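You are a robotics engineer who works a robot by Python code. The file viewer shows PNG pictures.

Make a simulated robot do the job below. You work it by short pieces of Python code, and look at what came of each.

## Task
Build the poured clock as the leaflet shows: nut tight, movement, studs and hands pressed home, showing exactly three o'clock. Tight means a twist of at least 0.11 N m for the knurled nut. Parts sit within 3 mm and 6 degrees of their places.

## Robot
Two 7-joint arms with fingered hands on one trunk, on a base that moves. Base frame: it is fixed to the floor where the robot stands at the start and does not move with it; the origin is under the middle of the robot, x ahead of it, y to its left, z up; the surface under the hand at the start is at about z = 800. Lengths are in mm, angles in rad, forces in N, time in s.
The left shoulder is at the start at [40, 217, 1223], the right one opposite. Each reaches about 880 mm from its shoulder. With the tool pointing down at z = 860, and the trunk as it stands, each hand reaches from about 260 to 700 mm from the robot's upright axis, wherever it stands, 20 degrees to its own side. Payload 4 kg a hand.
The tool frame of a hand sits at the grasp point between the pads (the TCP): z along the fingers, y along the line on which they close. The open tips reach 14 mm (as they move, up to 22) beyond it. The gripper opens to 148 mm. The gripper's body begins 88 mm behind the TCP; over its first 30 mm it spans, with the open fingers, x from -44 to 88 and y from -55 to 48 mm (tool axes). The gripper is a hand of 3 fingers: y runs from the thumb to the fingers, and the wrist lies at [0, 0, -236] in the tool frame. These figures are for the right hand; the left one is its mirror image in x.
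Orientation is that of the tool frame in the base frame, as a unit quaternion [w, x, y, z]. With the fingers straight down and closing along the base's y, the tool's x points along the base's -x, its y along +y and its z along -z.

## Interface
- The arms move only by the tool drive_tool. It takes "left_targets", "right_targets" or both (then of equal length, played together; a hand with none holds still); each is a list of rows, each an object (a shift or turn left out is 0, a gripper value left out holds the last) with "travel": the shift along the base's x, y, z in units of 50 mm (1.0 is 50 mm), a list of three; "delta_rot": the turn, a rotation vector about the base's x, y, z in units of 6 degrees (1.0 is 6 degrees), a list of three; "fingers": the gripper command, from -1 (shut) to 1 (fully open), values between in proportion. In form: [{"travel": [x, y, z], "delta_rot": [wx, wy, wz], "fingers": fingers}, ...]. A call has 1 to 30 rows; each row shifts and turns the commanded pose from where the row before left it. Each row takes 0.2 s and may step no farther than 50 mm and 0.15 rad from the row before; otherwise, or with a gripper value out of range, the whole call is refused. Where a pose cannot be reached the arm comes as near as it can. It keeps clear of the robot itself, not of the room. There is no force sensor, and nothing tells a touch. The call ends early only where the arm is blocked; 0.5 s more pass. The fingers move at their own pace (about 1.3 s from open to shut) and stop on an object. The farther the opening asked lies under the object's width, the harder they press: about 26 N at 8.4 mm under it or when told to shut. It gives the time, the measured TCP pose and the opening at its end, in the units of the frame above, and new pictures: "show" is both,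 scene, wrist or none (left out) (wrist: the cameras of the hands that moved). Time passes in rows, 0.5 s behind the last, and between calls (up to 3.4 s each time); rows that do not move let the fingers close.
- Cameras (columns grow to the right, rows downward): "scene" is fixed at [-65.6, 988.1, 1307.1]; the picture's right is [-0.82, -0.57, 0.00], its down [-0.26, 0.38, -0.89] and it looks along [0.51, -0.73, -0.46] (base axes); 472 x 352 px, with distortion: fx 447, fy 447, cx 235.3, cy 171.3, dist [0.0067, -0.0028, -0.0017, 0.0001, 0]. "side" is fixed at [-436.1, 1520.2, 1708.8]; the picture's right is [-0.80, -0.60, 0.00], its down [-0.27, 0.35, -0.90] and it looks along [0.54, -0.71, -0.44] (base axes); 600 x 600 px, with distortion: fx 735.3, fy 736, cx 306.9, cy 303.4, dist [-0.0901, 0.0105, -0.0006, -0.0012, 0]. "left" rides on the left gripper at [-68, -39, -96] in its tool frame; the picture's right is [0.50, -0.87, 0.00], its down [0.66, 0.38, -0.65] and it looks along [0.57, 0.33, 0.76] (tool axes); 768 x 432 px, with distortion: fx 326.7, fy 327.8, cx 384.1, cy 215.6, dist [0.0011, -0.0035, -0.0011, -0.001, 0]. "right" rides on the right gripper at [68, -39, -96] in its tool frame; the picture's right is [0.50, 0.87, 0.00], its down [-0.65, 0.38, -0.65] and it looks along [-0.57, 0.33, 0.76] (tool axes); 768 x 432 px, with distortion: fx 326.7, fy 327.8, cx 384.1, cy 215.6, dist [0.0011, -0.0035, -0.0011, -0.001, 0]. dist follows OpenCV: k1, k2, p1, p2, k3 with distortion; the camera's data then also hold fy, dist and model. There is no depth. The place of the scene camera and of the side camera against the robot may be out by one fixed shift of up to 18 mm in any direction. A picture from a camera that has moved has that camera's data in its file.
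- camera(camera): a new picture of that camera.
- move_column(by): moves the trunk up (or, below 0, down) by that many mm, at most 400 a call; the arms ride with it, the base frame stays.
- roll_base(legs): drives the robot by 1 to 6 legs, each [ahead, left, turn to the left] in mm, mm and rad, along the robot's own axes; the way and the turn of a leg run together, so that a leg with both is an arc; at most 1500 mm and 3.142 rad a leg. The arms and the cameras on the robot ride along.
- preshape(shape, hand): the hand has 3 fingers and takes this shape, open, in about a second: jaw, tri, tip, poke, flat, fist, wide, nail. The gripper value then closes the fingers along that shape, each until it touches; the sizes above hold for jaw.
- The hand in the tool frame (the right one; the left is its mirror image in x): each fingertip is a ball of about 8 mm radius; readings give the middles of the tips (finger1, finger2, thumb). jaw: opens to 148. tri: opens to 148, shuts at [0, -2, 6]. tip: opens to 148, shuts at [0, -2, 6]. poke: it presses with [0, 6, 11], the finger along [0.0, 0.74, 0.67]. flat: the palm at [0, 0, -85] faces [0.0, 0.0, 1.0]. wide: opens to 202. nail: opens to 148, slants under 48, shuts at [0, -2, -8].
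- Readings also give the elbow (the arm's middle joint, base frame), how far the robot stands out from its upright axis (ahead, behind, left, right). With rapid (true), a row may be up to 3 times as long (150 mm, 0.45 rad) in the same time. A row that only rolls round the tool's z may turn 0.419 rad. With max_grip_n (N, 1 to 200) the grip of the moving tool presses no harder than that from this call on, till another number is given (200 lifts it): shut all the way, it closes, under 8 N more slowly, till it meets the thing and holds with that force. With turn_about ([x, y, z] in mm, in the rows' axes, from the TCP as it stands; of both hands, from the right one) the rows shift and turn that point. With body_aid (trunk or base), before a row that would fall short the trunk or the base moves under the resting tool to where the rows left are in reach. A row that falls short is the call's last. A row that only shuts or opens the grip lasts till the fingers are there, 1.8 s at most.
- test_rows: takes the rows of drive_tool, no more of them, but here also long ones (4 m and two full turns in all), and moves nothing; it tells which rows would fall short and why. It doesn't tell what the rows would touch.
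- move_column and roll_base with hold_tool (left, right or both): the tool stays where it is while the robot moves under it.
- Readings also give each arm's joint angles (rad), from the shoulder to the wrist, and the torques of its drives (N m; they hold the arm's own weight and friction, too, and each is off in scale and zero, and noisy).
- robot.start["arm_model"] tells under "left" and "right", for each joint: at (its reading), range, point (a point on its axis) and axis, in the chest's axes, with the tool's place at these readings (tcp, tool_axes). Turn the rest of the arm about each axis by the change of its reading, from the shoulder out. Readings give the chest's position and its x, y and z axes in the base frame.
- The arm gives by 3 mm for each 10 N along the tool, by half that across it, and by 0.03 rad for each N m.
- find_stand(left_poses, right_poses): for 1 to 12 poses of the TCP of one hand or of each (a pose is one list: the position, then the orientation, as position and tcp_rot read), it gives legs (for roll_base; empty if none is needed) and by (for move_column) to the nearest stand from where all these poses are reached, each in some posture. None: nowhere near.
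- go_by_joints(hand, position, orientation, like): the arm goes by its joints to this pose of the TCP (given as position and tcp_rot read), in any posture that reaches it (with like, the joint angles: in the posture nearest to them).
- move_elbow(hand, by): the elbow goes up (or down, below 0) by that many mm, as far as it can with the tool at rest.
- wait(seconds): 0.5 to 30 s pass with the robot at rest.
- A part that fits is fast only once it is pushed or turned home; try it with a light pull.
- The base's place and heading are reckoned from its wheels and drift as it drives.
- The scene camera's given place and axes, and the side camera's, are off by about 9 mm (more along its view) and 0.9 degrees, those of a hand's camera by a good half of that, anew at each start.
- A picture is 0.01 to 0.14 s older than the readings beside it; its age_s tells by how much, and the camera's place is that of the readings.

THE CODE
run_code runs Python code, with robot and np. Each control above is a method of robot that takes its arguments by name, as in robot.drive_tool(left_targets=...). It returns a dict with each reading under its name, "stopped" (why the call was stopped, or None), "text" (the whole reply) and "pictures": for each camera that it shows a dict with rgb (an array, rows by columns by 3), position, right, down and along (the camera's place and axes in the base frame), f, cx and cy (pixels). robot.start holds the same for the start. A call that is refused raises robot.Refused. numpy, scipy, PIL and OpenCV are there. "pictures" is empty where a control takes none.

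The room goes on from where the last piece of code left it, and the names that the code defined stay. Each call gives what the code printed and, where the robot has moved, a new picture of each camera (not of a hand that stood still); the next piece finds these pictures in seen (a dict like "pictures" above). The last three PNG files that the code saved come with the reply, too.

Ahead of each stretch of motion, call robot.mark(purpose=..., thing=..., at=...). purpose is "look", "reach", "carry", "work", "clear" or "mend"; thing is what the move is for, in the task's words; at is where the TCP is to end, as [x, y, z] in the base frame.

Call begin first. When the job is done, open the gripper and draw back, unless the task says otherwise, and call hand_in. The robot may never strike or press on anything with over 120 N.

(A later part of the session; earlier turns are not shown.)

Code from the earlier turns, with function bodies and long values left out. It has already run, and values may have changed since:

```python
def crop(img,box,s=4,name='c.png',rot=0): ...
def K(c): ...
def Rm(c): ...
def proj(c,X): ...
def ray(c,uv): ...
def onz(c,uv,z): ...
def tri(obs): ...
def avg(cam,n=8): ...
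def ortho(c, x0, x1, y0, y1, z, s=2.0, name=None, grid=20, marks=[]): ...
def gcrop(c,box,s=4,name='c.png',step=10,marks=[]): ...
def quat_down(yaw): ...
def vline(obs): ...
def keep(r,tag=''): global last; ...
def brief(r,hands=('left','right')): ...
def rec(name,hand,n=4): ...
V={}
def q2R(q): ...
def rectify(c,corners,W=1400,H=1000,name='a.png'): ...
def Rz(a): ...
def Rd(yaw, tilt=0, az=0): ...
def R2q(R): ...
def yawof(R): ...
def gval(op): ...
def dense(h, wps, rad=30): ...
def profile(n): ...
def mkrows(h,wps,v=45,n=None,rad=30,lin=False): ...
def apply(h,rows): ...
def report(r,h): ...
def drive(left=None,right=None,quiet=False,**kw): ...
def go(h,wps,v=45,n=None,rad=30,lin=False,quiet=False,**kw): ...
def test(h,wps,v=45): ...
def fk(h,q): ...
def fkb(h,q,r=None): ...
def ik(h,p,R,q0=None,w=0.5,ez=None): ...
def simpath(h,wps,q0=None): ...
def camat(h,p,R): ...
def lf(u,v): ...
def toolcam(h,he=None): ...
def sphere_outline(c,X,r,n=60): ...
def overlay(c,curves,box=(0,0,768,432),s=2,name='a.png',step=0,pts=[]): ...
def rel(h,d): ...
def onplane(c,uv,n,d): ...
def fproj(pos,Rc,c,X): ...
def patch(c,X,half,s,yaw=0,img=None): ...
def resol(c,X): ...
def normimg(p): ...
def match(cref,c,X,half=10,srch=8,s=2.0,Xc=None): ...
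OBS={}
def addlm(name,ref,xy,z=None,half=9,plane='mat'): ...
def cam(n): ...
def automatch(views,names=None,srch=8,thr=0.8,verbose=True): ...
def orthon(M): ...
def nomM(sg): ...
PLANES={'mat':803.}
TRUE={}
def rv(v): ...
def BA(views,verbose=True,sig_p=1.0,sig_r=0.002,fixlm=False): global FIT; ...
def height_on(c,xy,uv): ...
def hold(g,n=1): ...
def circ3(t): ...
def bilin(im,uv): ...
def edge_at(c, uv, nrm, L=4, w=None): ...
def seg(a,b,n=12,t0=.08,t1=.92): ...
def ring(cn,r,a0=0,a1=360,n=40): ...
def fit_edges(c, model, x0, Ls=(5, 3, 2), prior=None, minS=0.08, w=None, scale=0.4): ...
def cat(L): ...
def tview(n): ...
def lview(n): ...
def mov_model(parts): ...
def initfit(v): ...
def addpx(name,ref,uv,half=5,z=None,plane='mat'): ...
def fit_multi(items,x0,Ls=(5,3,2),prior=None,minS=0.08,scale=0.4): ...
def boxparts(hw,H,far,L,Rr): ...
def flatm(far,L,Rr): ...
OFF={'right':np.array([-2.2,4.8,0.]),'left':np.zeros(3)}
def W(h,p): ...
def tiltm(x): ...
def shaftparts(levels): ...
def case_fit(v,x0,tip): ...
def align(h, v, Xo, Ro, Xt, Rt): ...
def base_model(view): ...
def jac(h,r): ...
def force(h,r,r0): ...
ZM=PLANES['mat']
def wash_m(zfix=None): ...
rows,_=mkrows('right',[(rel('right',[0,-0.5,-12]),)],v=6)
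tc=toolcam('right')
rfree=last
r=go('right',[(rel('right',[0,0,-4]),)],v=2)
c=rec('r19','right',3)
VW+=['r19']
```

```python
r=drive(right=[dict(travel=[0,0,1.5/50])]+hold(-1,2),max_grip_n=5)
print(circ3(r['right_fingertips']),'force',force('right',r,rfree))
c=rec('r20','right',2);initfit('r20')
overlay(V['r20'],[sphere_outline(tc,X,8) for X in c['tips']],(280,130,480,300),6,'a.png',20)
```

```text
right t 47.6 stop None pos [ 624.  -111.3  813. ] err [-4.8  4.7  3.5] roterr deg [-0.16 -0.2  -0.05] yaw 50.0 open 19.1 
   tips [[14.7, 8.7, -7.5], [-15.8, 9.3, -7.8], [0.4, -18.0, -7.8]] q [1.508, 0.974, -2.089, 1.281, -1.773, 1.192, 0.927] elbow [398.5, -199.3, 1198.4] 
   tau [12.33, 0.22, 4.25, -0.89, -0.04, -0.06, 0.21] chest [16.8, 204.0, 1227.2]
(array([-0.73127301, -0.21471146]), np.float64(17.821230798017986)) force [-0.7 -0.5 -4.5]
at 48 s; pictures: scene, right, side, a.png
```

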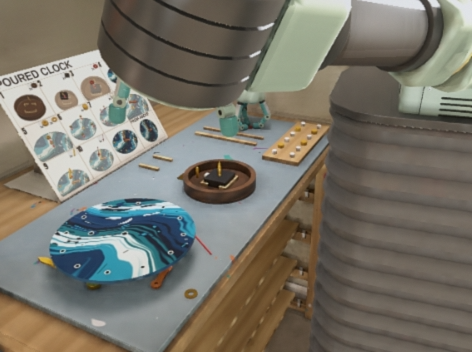

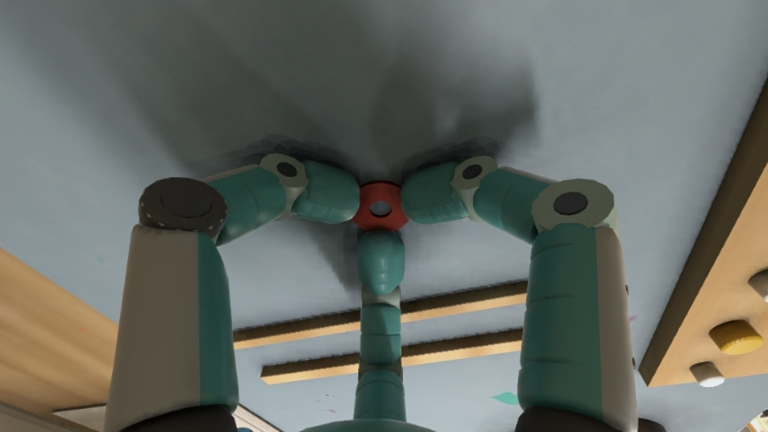

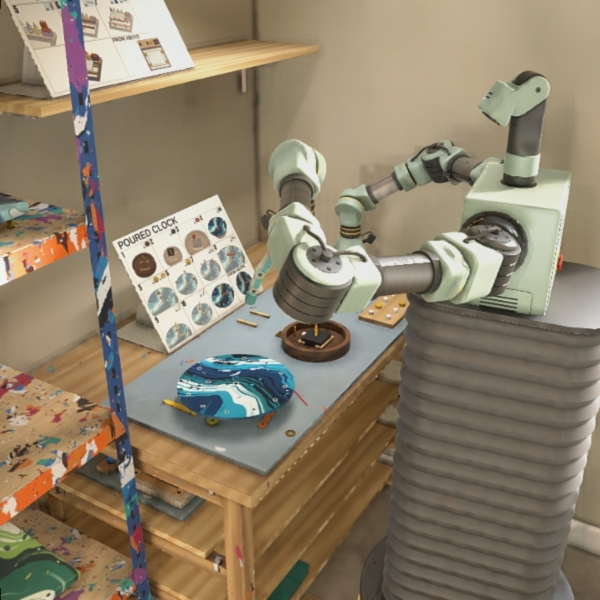

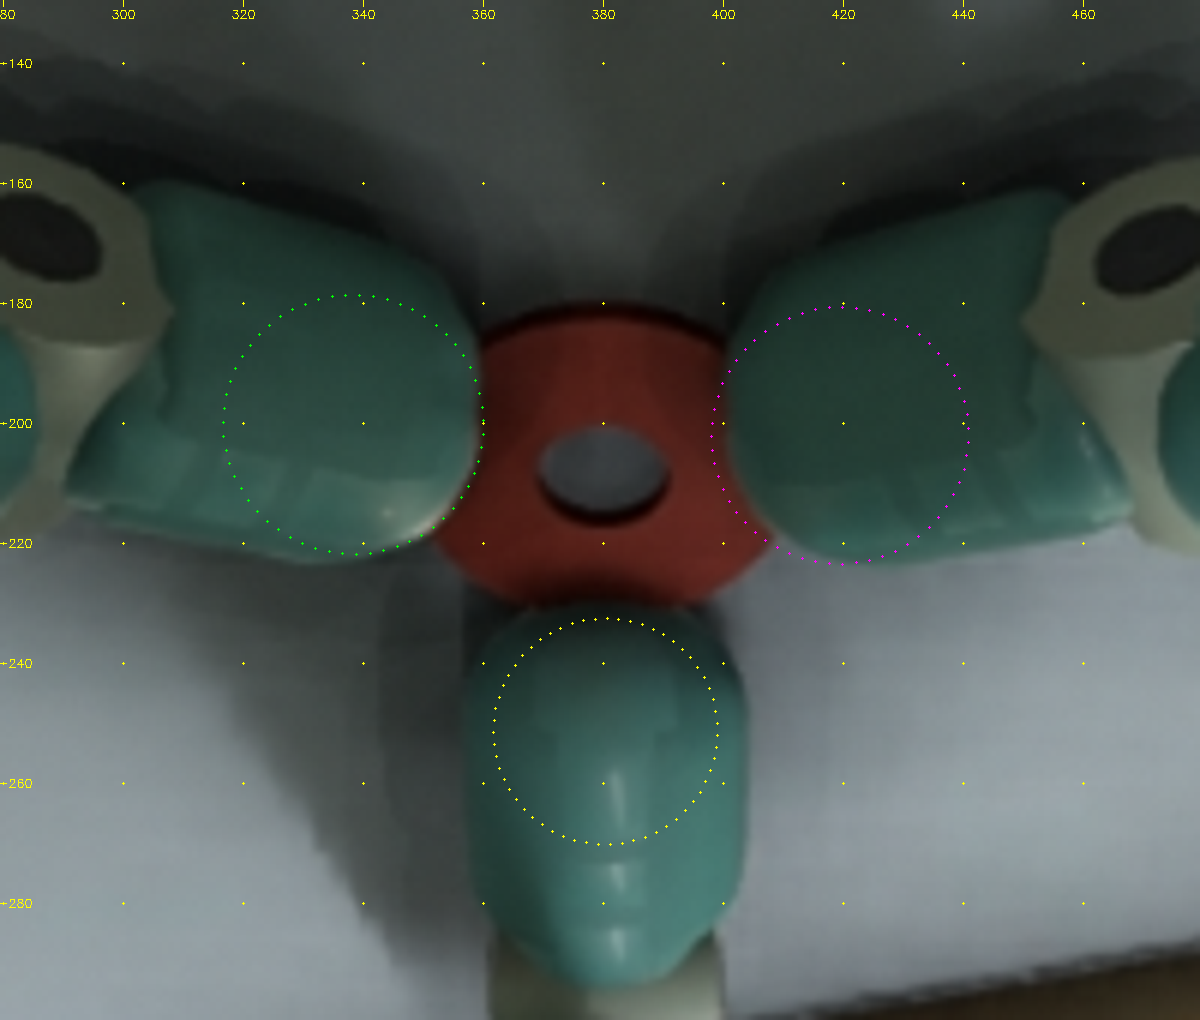

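```python
robot.mark(purpose='carry',thing='red washer',at=[625,-111,836])
r=drive(right=[dict(travel=[0,0,z/50]) for z in (4,7,8,8)])
print(circ3(r['right_fingertips']))
c=rec('r21','right',2);initfit('r21')
overlay(V['r21'],[sphere_outline(tc,X,8) for X in c['tips']],(280,130,480,300),6,'a.png',20)
```

```text
right t 48.9 stop None pos [ 625.3 -112.7  837. ] err [-3.5  3.3  0.5] roterr deg [-0.21 -0.1  -0.05] yaw 50.0 open 20.8 
   tips [[14.3, 9.2, -9.4], [-16.7, 7.8, -7.9], [0.2, -17.9, -8.8]] q [1.571, 0.998, -2.096, 1.325, -1.794, 1.251, 0.922] elbow [396.3, -207.7, 1209.6] 
   tau [15.17, -0.8, 5.81, -1.25, 0.03, 0.02, 0.21] chest [17.5, 204.0, 1226.6]
(array([-0.80904237, -0.15691891]), np.float64(17.77174985601143))
at 49 s; pictures: scene, right, side, a.png
```

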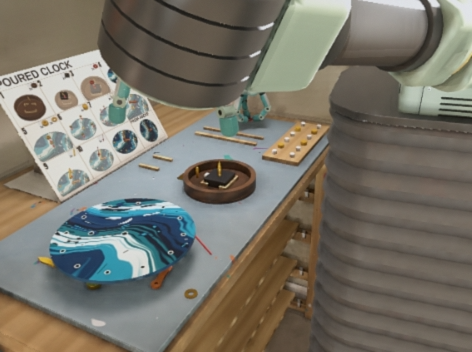

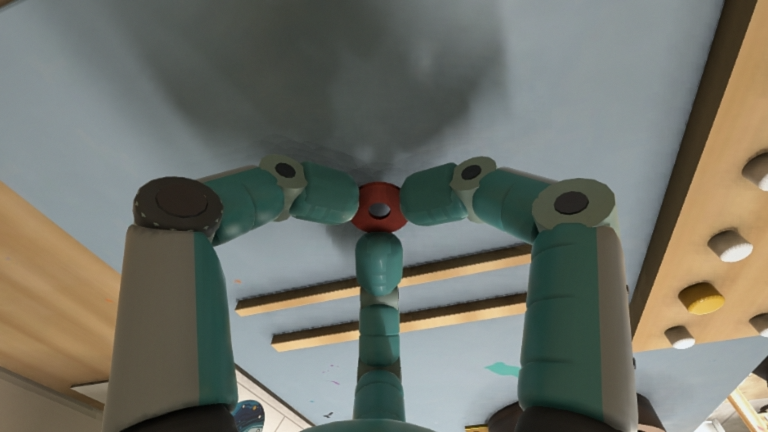

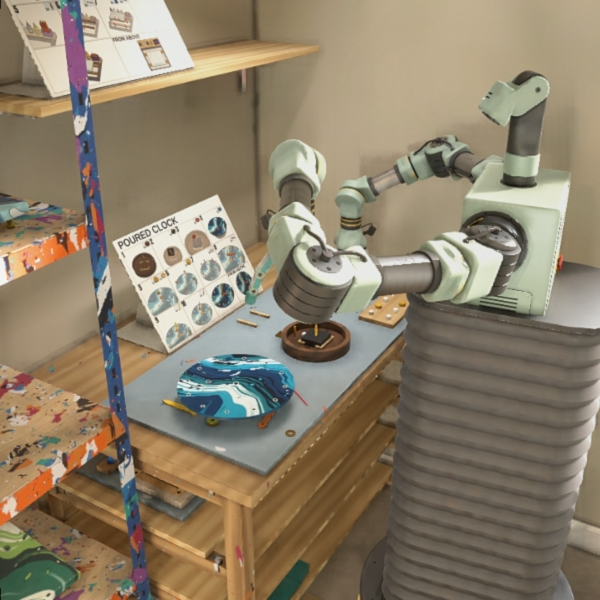

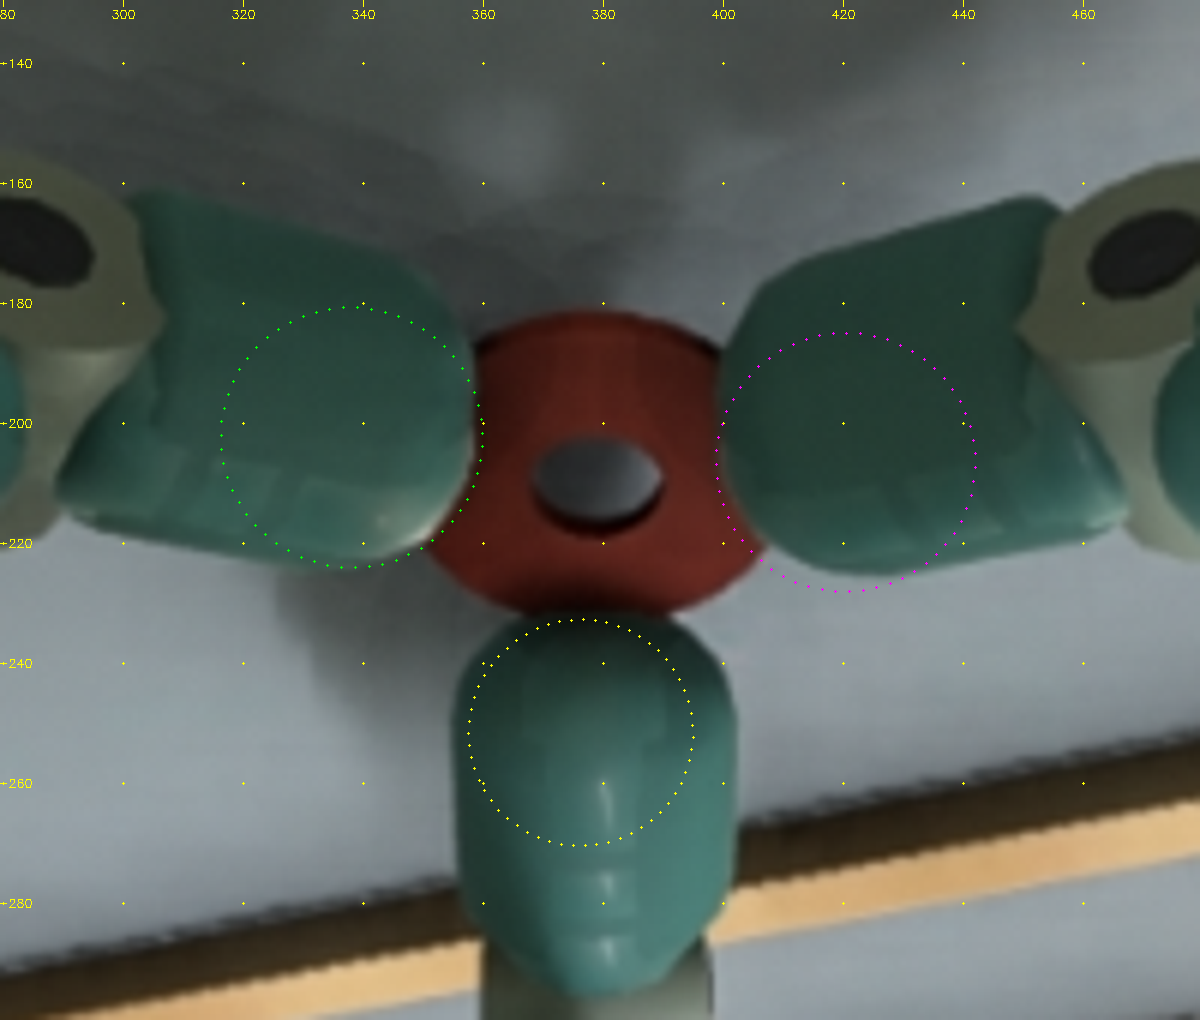

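```python
OFF['right']=np.array([-2.8,4.8,0.])
robot.mark(purpose='carry',thing='red washer',at=[481,242,888])
wp=[(W('right',[615,-85,895]),Rd(49)),(W('right',[490,220,902]),Rd(41)),(W('right',[481,242,888]),Rd(40))]
r=go('right',wp,v=40)
c=rec('r22','right',4);initfit('r22');VW+=['r22'];automatch(['r22'],srch=4,thr=.75);s=BA(VW,verbose=2)
gcrop(V['r22'],(290,70,470,260),7,'a.png',10)
print(TRUE['r22'][0])
```

```text
right t 53.0 stop None pos [482.4 243.3 889.1] err [-1.4  6.1  1.1] roterr deg [-0.04  0.11 -0.01] yaw 40.0 open 20.8 
   tips [[15.1, 8.9, -8.0], [-15.1, 8.8, -8.6], [0.2, -17.9, -8.8]] q [1.611, 0.419, -1.951, 1.817, -2.046, 1.445, 2.131] elbow [472.9, -6.9, 1225.2] 
   tau [16.93, -1.67, 6.57, -0.69, 0.06, -0.1, 0.21] chest [16.5, 205.5, 1225.7]
r22 [('blk3', 0.97, [0.1, -0.2]), ('w1', 0.98, [-0.3, -0.1]), ('orp', 0.99, [-0.8, -0.6]), ('or3', 0.82, [3.6, -1.4])]
cost 100.87065476905822 n 673 256
HE r [ 6.   -2.32 -8.01  0.26 -0.29  0.39] +- [0.32 0.35 2.09 0.09 0.12 0.11]
HE l [-3.45 -7.82  1.44 -0.61 -0.24  0.02] +- [2.87 2.02 3.47 0.63 0.54 0.45]
stand [ 1.88 -0.99  0.64] {'mat': (np.float64(812.61), np.float64(2.13))}
r19 [-0.15  0.72 -0.07 -0.01  0.07  0.15] 3 med 0.17 max 0.17  vs given [-0.9 -0.8 -1.1]
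r22 [-0.2  -0.7   0.71  0.04 -0.03  0.1 ] 4 med 0.11 max 2.39  vs given [-0.4 -0.4  0.6]
[482.20388375 242.60438439 889.80793886]
at 53 s; pictures: scene, right, side, a.png
```

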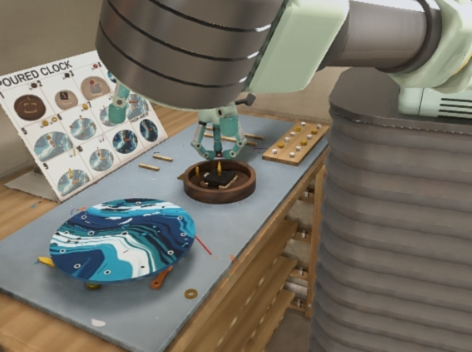

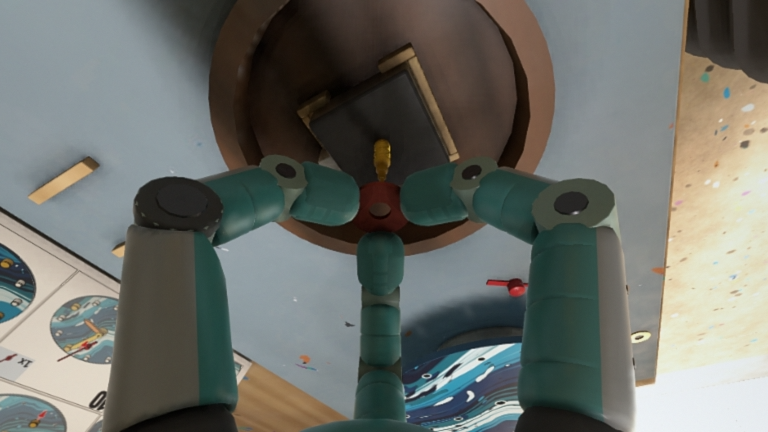

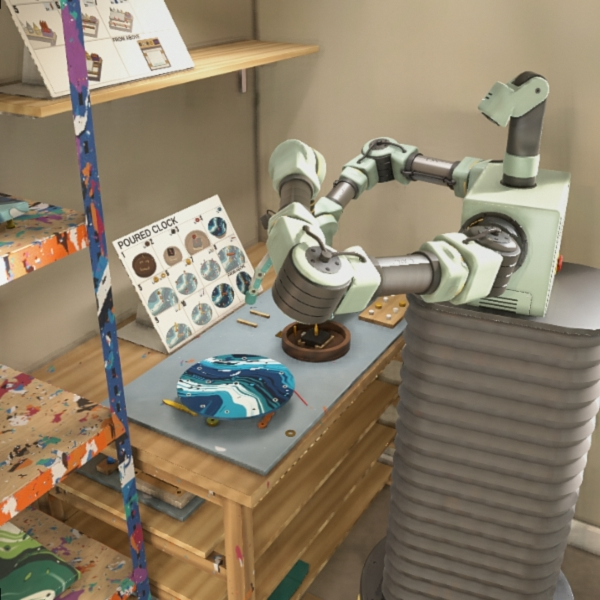

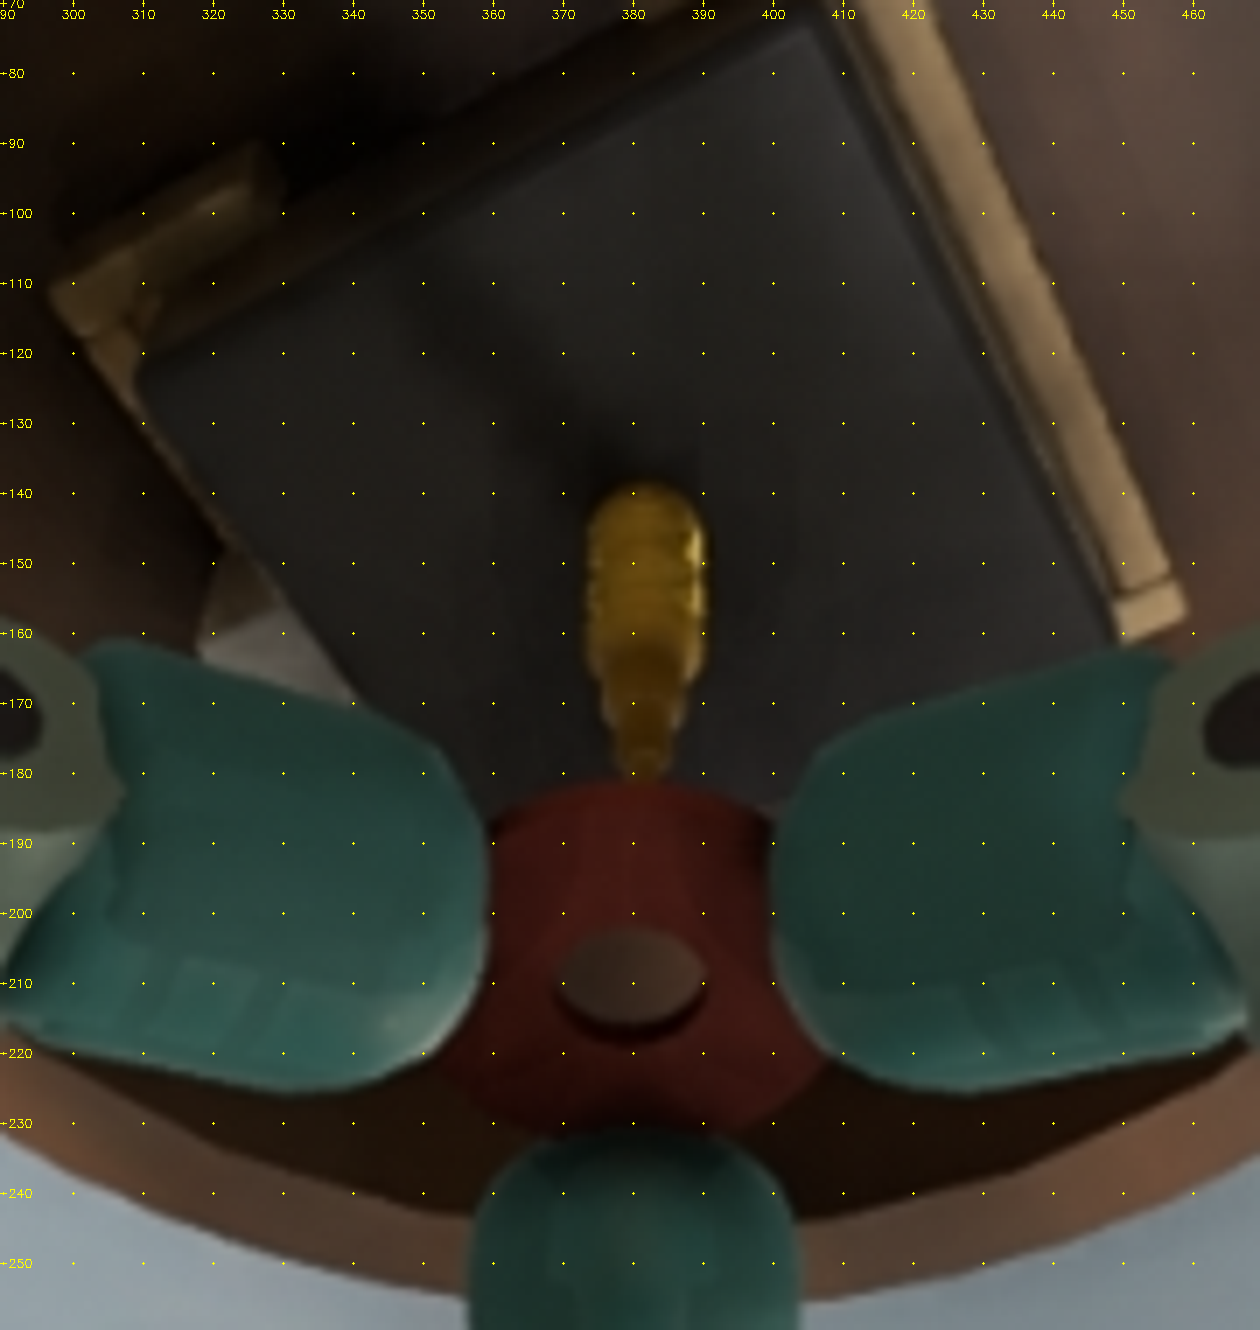

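```python
OBS.pop(('r22','or3'),None);s=BA(VW,verbose=False);ZM=PLANES['mat']
c=cam('r22');p=TRUE['r22'][0];print(ZM,p)
def camaz(c,X): d=c['position']-X;return np.degrees(np.arctan2(d[1],d[0]))
def cyl_sides(c,cn,r,z0,z1,n=4):
    az=np.radians(camaz(c,np.array([cn[0],cn[1],z0])));L=[]
    for sg in (1,-1):
        o=np.array([cn[0]+r*np.cos(az+sg*np.pi/2),cn[1]+r*np.sin(az+sg*np.pi/2)]);L.append(seg((*o,z0),(*o,z1),n,.1,.9))
    return cat(L)
az=camaz(c,p)
def shaft_m(x): return cat([ring((x[0],x[1],ZM+28),x[2],az-80,az+80,14),cyl_sides(c,x,x[2],ZM+30,ZM+44,6)])
x,i=fit_multi([(c,shaft_m)],[481,242,4],Ls=(3,2,1.5));print('shaft',x.round(2),i['med']);SH=x;cur=list(i['cur'][0])
def rim_m(x): return cat([ring((x[0],x[1],x[2]),84.65,az+25,az+100,20),ring((x[0],x[1],x[2]),84.65,az-100,az-25,20),ring((x[0],x[1],x[2]),84.65,az+160,az+172,4),ring((x[0],x[1],x[2]),84.65,az+190,az+202,4)])
x,i=fit_multi([(c,rim_m)],[481,242,842.7],Ls=(3,2,1.5));print('rim',x.round(2),i['med'])
def hole_m(x): return cat([ring((x[0],x[1],x[2]+1),4.43,az-80,az+80,12),ring((x[0],x[1],x[2]-1),4.43,az+110,az+250,10),ring((x[0],x[1],x[2]-1),13,az-30,az+30,8),ring((x[0],x[1],x[2]+1),13,az+125,az+145,4),ring((x[0],x[1],x[2]+1),13,az+215,az+235,4)])
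x,i=fit_multi([(c,hole_m)],[p[0],p[1],p[2]+2],Ls=(3,2,1.5),prior=[5,5,.5],minS=.05);print('washer',x.round(2),i['med']);cur+=list(i['cur'][0])
overlay(V['r22'],cur,(330,125,430,245),9,'b.png',10)
d=np.r_[SH[:2]-x[:2],(ZM+8+37.5+3)-x[2]];print(d)
```

```text
812.7930287950754 [482.56220493 243.12430795 889.29988129]
shaft [481.67 242.63   4.13] 0.08918563644372399
rim [481.52 242.25 842.08] 0.12845394648182548
washer [482.51 242.82 891.44] 0.148090320599171
[ -0.84058675  -0.19176692 -30.14648946]
at 53 s; pictures: b.png
```

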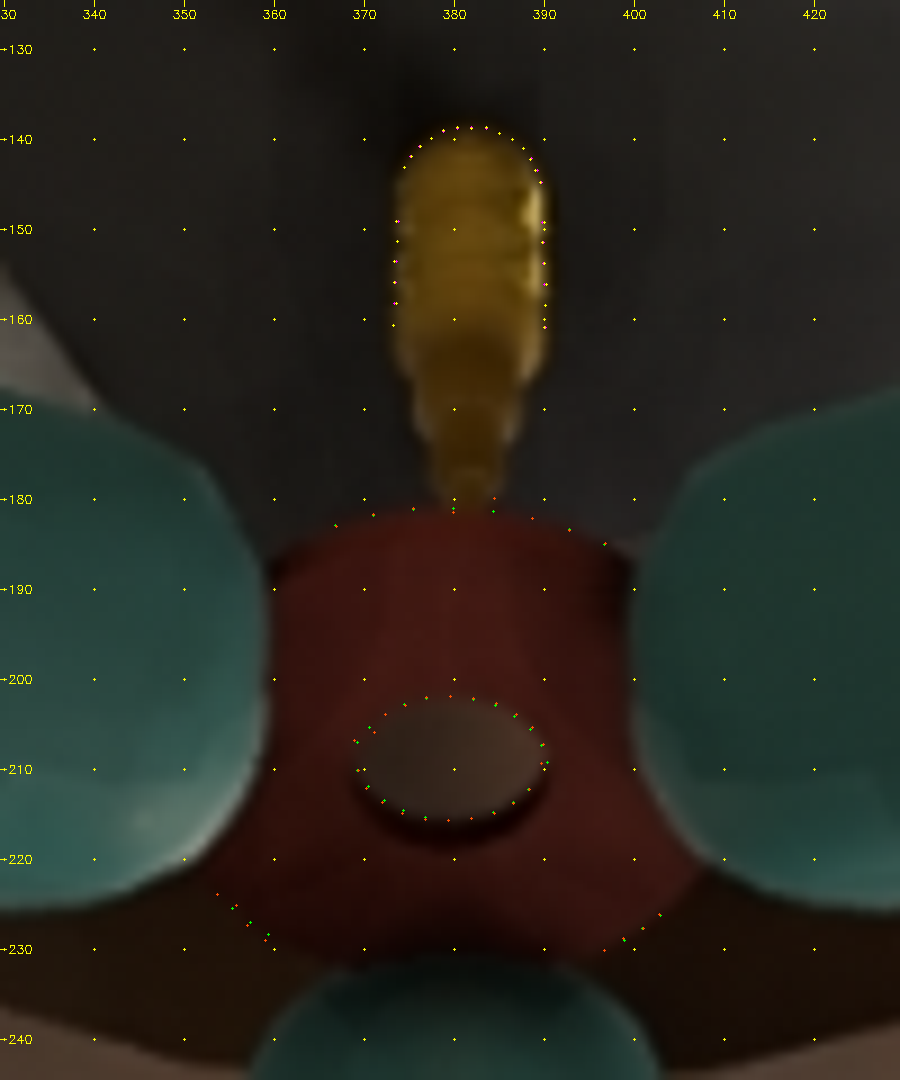

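```python
robot.mark(purpose='carry',thing='red washer',at=[481.6,242.5,860])
r=go('right',[(rel('right',[-0.9,-0.35,-6]),),(rel('right',[-0.9,-0.35,-28.5]),)],v=7,rad=3);rfree=r
c=rec('r23','right',4);initfit('r23');VW+=['r23'];automatch(['r23'],srch=3,thr=.85);s=BA(VW,verbose=2)
gcrop(V['r23'],(330,150,430,260),11,'a.png',10)
c=cam('r23');p=TRUE['r23'][0];print(p)
x,i=fit_multi([(c,rim_m)],[481,242,842.7],Ls=(3,2,1.5));print('rim',x.round(2),i['med'])
```

```text
right t 54.5 stop None pos [481.  242.  860.4] err [-1.9  5.2  0.9] roterr deg [-0.04  0.11 -0.01] yaw 40.0 open 19.7 
   tips [[15.1, 8.9, -8.0], [-15.1, 8.8, -8.6], [-0.5, -17.3, -8.1]] q [1.562, 0.407, -1.984, 1.791, -2.077, 1.393, 2.159] elbow [473.5, -3.6, 1211.0] 
   tau [17.02, -1.51, 6.51, -0.54, 0.05, -0.1, 0.23] chest [16.7, 205.0, 1226.3]
r23 [('blk3', 0.99, [1.0, 1.1]), ('w1', 0.98, [1.0, 0.7]), ('orp', 0.98, [1.3, 1.1]), ('or2', 0.95, [0.6, 1.4])]
cost 95.33171947882325 n 691 262
HE r [ 5.98 -2.32 -7.89  0.25 -0.29  0.41] +- [0.32 0.35 2.09 0.09 0.12 0.11]
HE l [-3.4  -7.88  1.13 -0.63 -0.27 -0.03] +- [2.86 2.01 3.47 0.63 0.54 0.45]
stand [ 1.89 -1.05  0.63] {'mat': (np.float64(812.62), np.float64(2.12))}
r22 [ 0.22 -0.18  0.26  0.03 -0.09  0.07] 3 med 0.11 max 0.14  vs given [-0.   0.1  0.1]
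r23 [-0.61 -0.36 -0.15 -0.02 -0.09 -0.  ] 4 med 0.05 max 0.09  vs given [-0.2 -0.1 -0.4]
[480.38692576 241.64002015 860.25351954]
rim [481.3  241.68 842.2 ] 0.1545732230330368
at 55 s; pictures: scene, right, side, a.png
```

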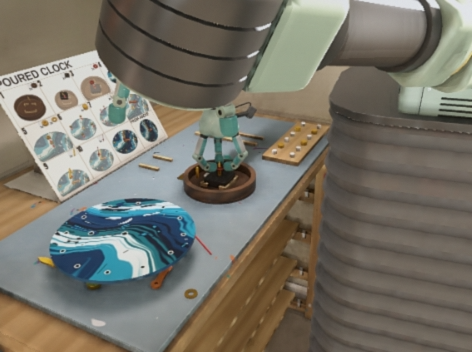

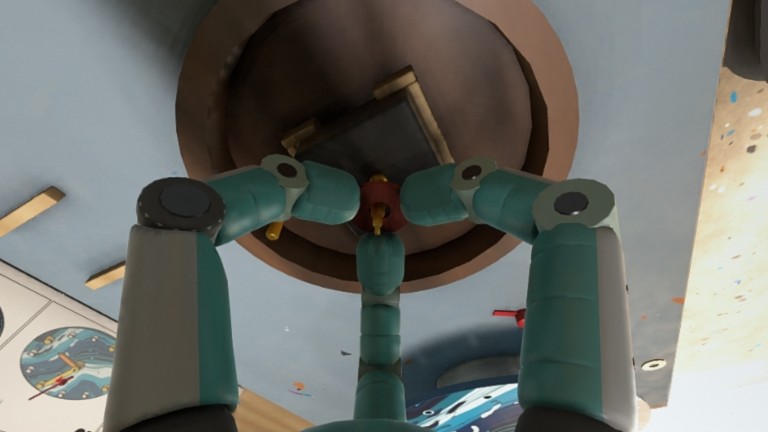

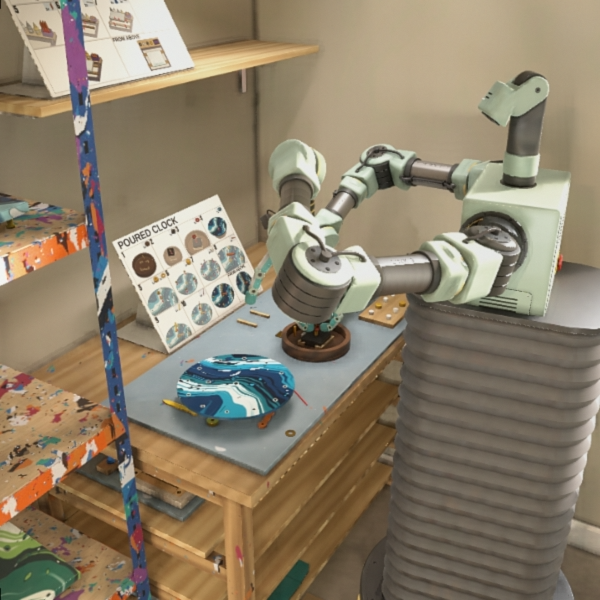

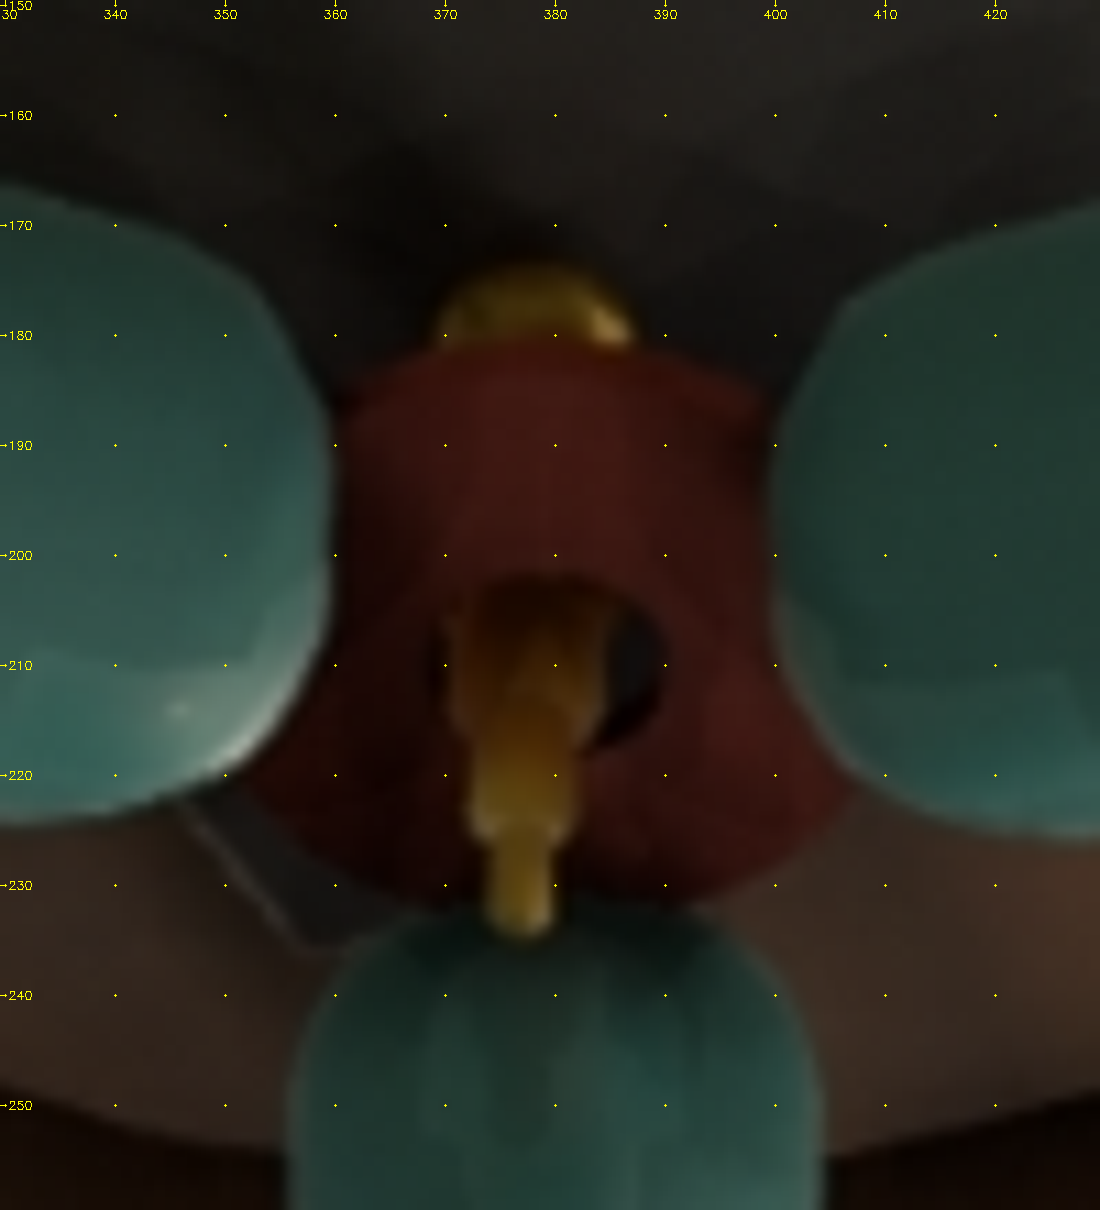

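```python
ZM=PLANES['mat']
a=onz(c,(378,173.3),ZM+28); f=np.array([np.cos(np.radians(70)),np.sin(np.radians(70)),0]); a=a+4.1*f
b=onz(c,(376.8,232.3),ZM+8+54.3); hh=onz(c,(379.4,209),p[2]+2.1); print(a,b,hh)
d=(a+b)/2-hh; print(d)
r=go('right',[(rel('right',[d[0],d[1],-0.5]),),(rel('right',[d[0],d[1],-9]),)],v=2.5,rad=.5)
print('force',force('right',r,rfree))
c=rec('r24','right',3);initfit('r24');VW+=['r24'];automatch(['r24'],srch=3,thr=.85);s=BA(VW,verbose=2)
gcrop(V['r24'],(330,150,430,260),11,'a.png',10);print(TRUE['r24'][0]-TRUE['r23'][0])
```

```text
[481.56159881 242.26993481 840.61616924] [481.41869538 241.86749918 874.91616924] [480.2907907  241.25582377 862.35351954]
[ 1.19935639  0.81289322 -4.58735029]
right t 56.2 stop None pos [482.5 240.3 851.3] err [-1.6  2.6  0.8] roterr deg [-0.04  0.11 -0.01] yaw 40.0 open 20.0 
   tips [[15.1, 8.9, -8.0], [-15.1, 8.8, -8.6], [0.4, -18.4, -8.3]] q [1.543, 0.403, -1.99, 1.775, -2.087, 1.381, 2.155] elbow [471.7, -3.0, 1202.3] 
   tau [16.96, -0.99, 6.39, -0.34, -0.02, -0.01, 0.27] chest [16.6, 205.0, 1226.3]
force [ 0.2 -0.5  0.1]
r24 [('blk3', 0.98, [0.1, -1.2]), ('w1', 0.98, [-0.1, -1.1]), ('orp', 0.98, [-0.4, -1.7]), ('or2', 0.94, [0.6, -0.9])]
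cost 97.41390163740574 n 711 268
HE r [ 5.99 -2.3  -7.84  0.26 -0.28  0.41] +- [0.32 0.35 2.08 0.09 0.12 0.11]
HE l [-3.43 -7.9   1.15 -0.64 -0.28 -0.03] +- [2.86 2.   3.47 0.63 0.54 0.45]
stand [ 1.89 -0.98  0.63] {'mat': (np.float64(812.55), np.float64(2.12))}
r23 [-0.56 -0.42 -0.16 -0.02 -0.08 -0.01] 4 med 0.07 max 0.09  vs given [-0.2 -0.2 -0.4]
r24 [-0.44  1.17 -0.51 -0.03 -0.09  0.09] 4 med 0.06 max 0.08  vs given [-0.1 -0.5  1. ]
[ 1.61792583 -0.11392896 -9.45659398]
at 56 s; pictures: scene, right, side, a.png
```

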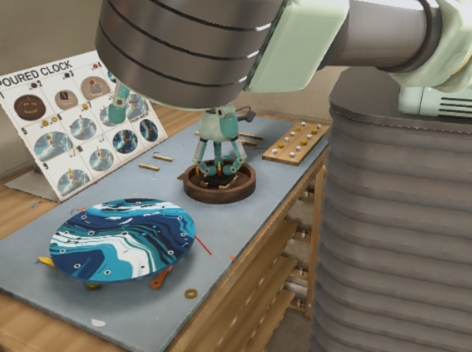

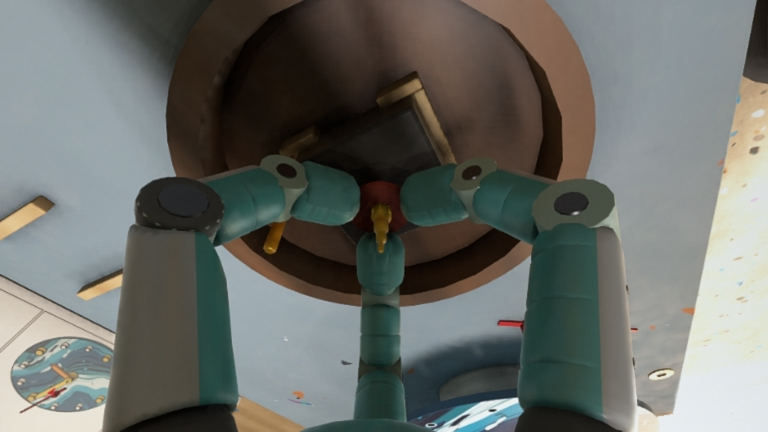

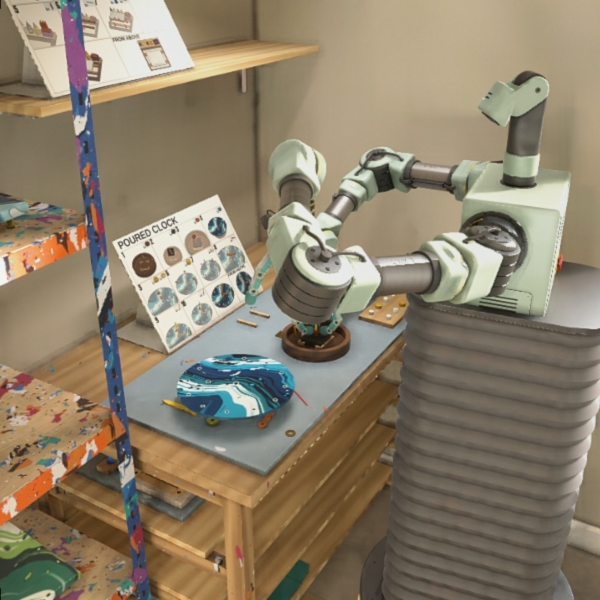

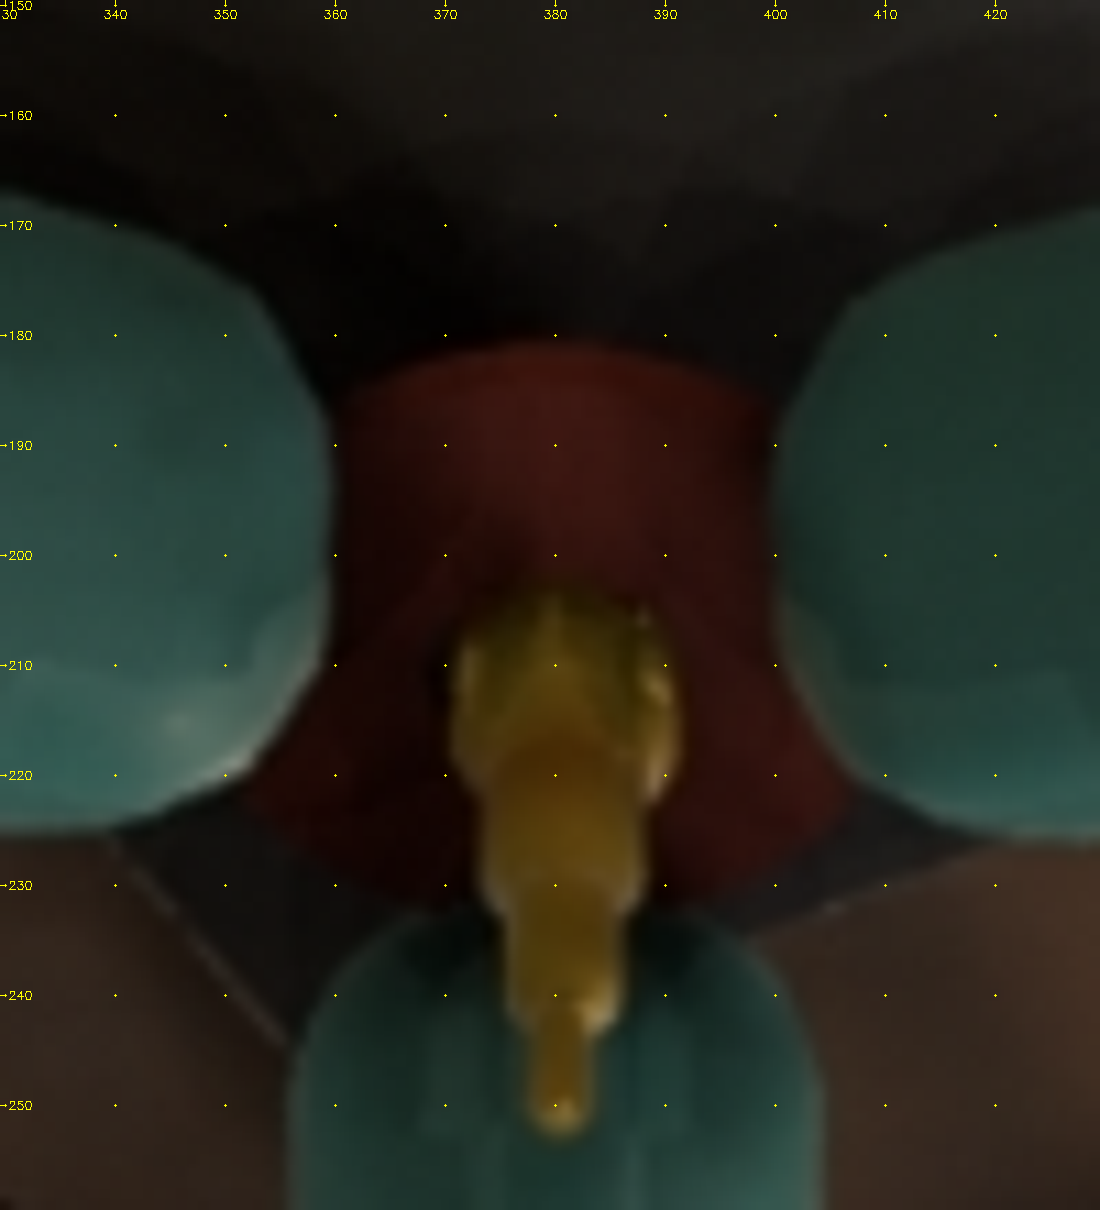

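```python
rows,_=mkrows('right',[(rel('right',[-0.3,0.3,-10.3]),)],v=3.5)
r=drive(right=rows+hold(gval(34),1))
robot.mark(purpose='clear',thing='red washer',at=[481,242,915])
r=go('right',[(rel('right',[0,0,75]),)],v=25)
c=rec('r25','right',4);initfit('r25');VW+=['r25'];automatch(['r25'],srch=3,thr=.85);s=BA(VW,verbose=2)
gcrop(V['r25'],(280,40,480,220),6,'a.png',10)
gcrop(V['r22'],(380,290,660,432),5,'b.png',10)
gcrop(V['r12'],(230,340,540,432),5,'c.png',10)
```

```text
right t 58.1 stop None pos [480.9 240.9 841.4] err [-2.9  2.9  1.2] roterr deg [-0.04  0.11 -0.01] yaw 40.0 open 34.0 
   tips [[22.1, 13.0, -7.9], [-21.7, 13.5, -8.2], [0.0, -25.0, -9.2]] q [1.522, 0.398, -1.993, 1.763, -2.103, 1.368, 2.162] elbow [472.4, -2.4, 1194.4] 
   tau [17.53, -0.66, 6.45, -0.01, 0.05, -0.02, 0.25] chest [16.7, 205.0, 1226.3]
right t 59.6 stop None pos [480.1 242.1 916.4] err [-3.7  4.1  1.2] roterr deg [ 0.    0.   -0.01] yaw 40.0 open 34.4 
   tips [[22.1, 13.0, -7.9], [-21.7, 13.5, -8.2], [0.0, -25.0, -9.2]] q [1.66, 0.426, -1.936, 1.843, -2.012, 1.477, 2.122] elbow [467.8, -11.0, 1246.7] 
   tau [17.76, -0.99, 6.89, -0.9, 0.15, 0.06, 0.21] chest [16.8, 205.0, 1226.3]
r25 [('blk3', 0.99, [0.7, 2.0]), ('w1', 0.98, [1.1, 1.6]), ('orp', 0.99, [1.5, 2.3]), ('w6', 0.96, [0.9, 0.6])]
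cost 99.66445053935026 n 731 274
HE r [ 5.99 -2.28 -7.69  0.25 -0.27  0.4 ] +- [0.32 0.35 2.07 0.09 0.12 0.11]
HE l [-3.46 -7.8   1.2  -0.65 -0.27 -0.04] +- [2.86 2.   3.47 0.63 0.54 0.45]
stand [ 1.87 -1.02  0.63] {'mat': (np.float64(812.42), np.float64(2.11))}
r24 [-0.44  1.23 -0.45 -0.03 -0.1   0.09] 4 med 0.08 max 0.09  vs given [-0.1 -0.5  1.1]
r25 [ 0.77  0.09 -1.15 -0.05  0.04  0.06] 4 med 0.09 max 0.16  vs given [-0.9 -0.5 -0.4]
at 60 s; pictures: scene, right, side, a.png, b.png, c.png
```

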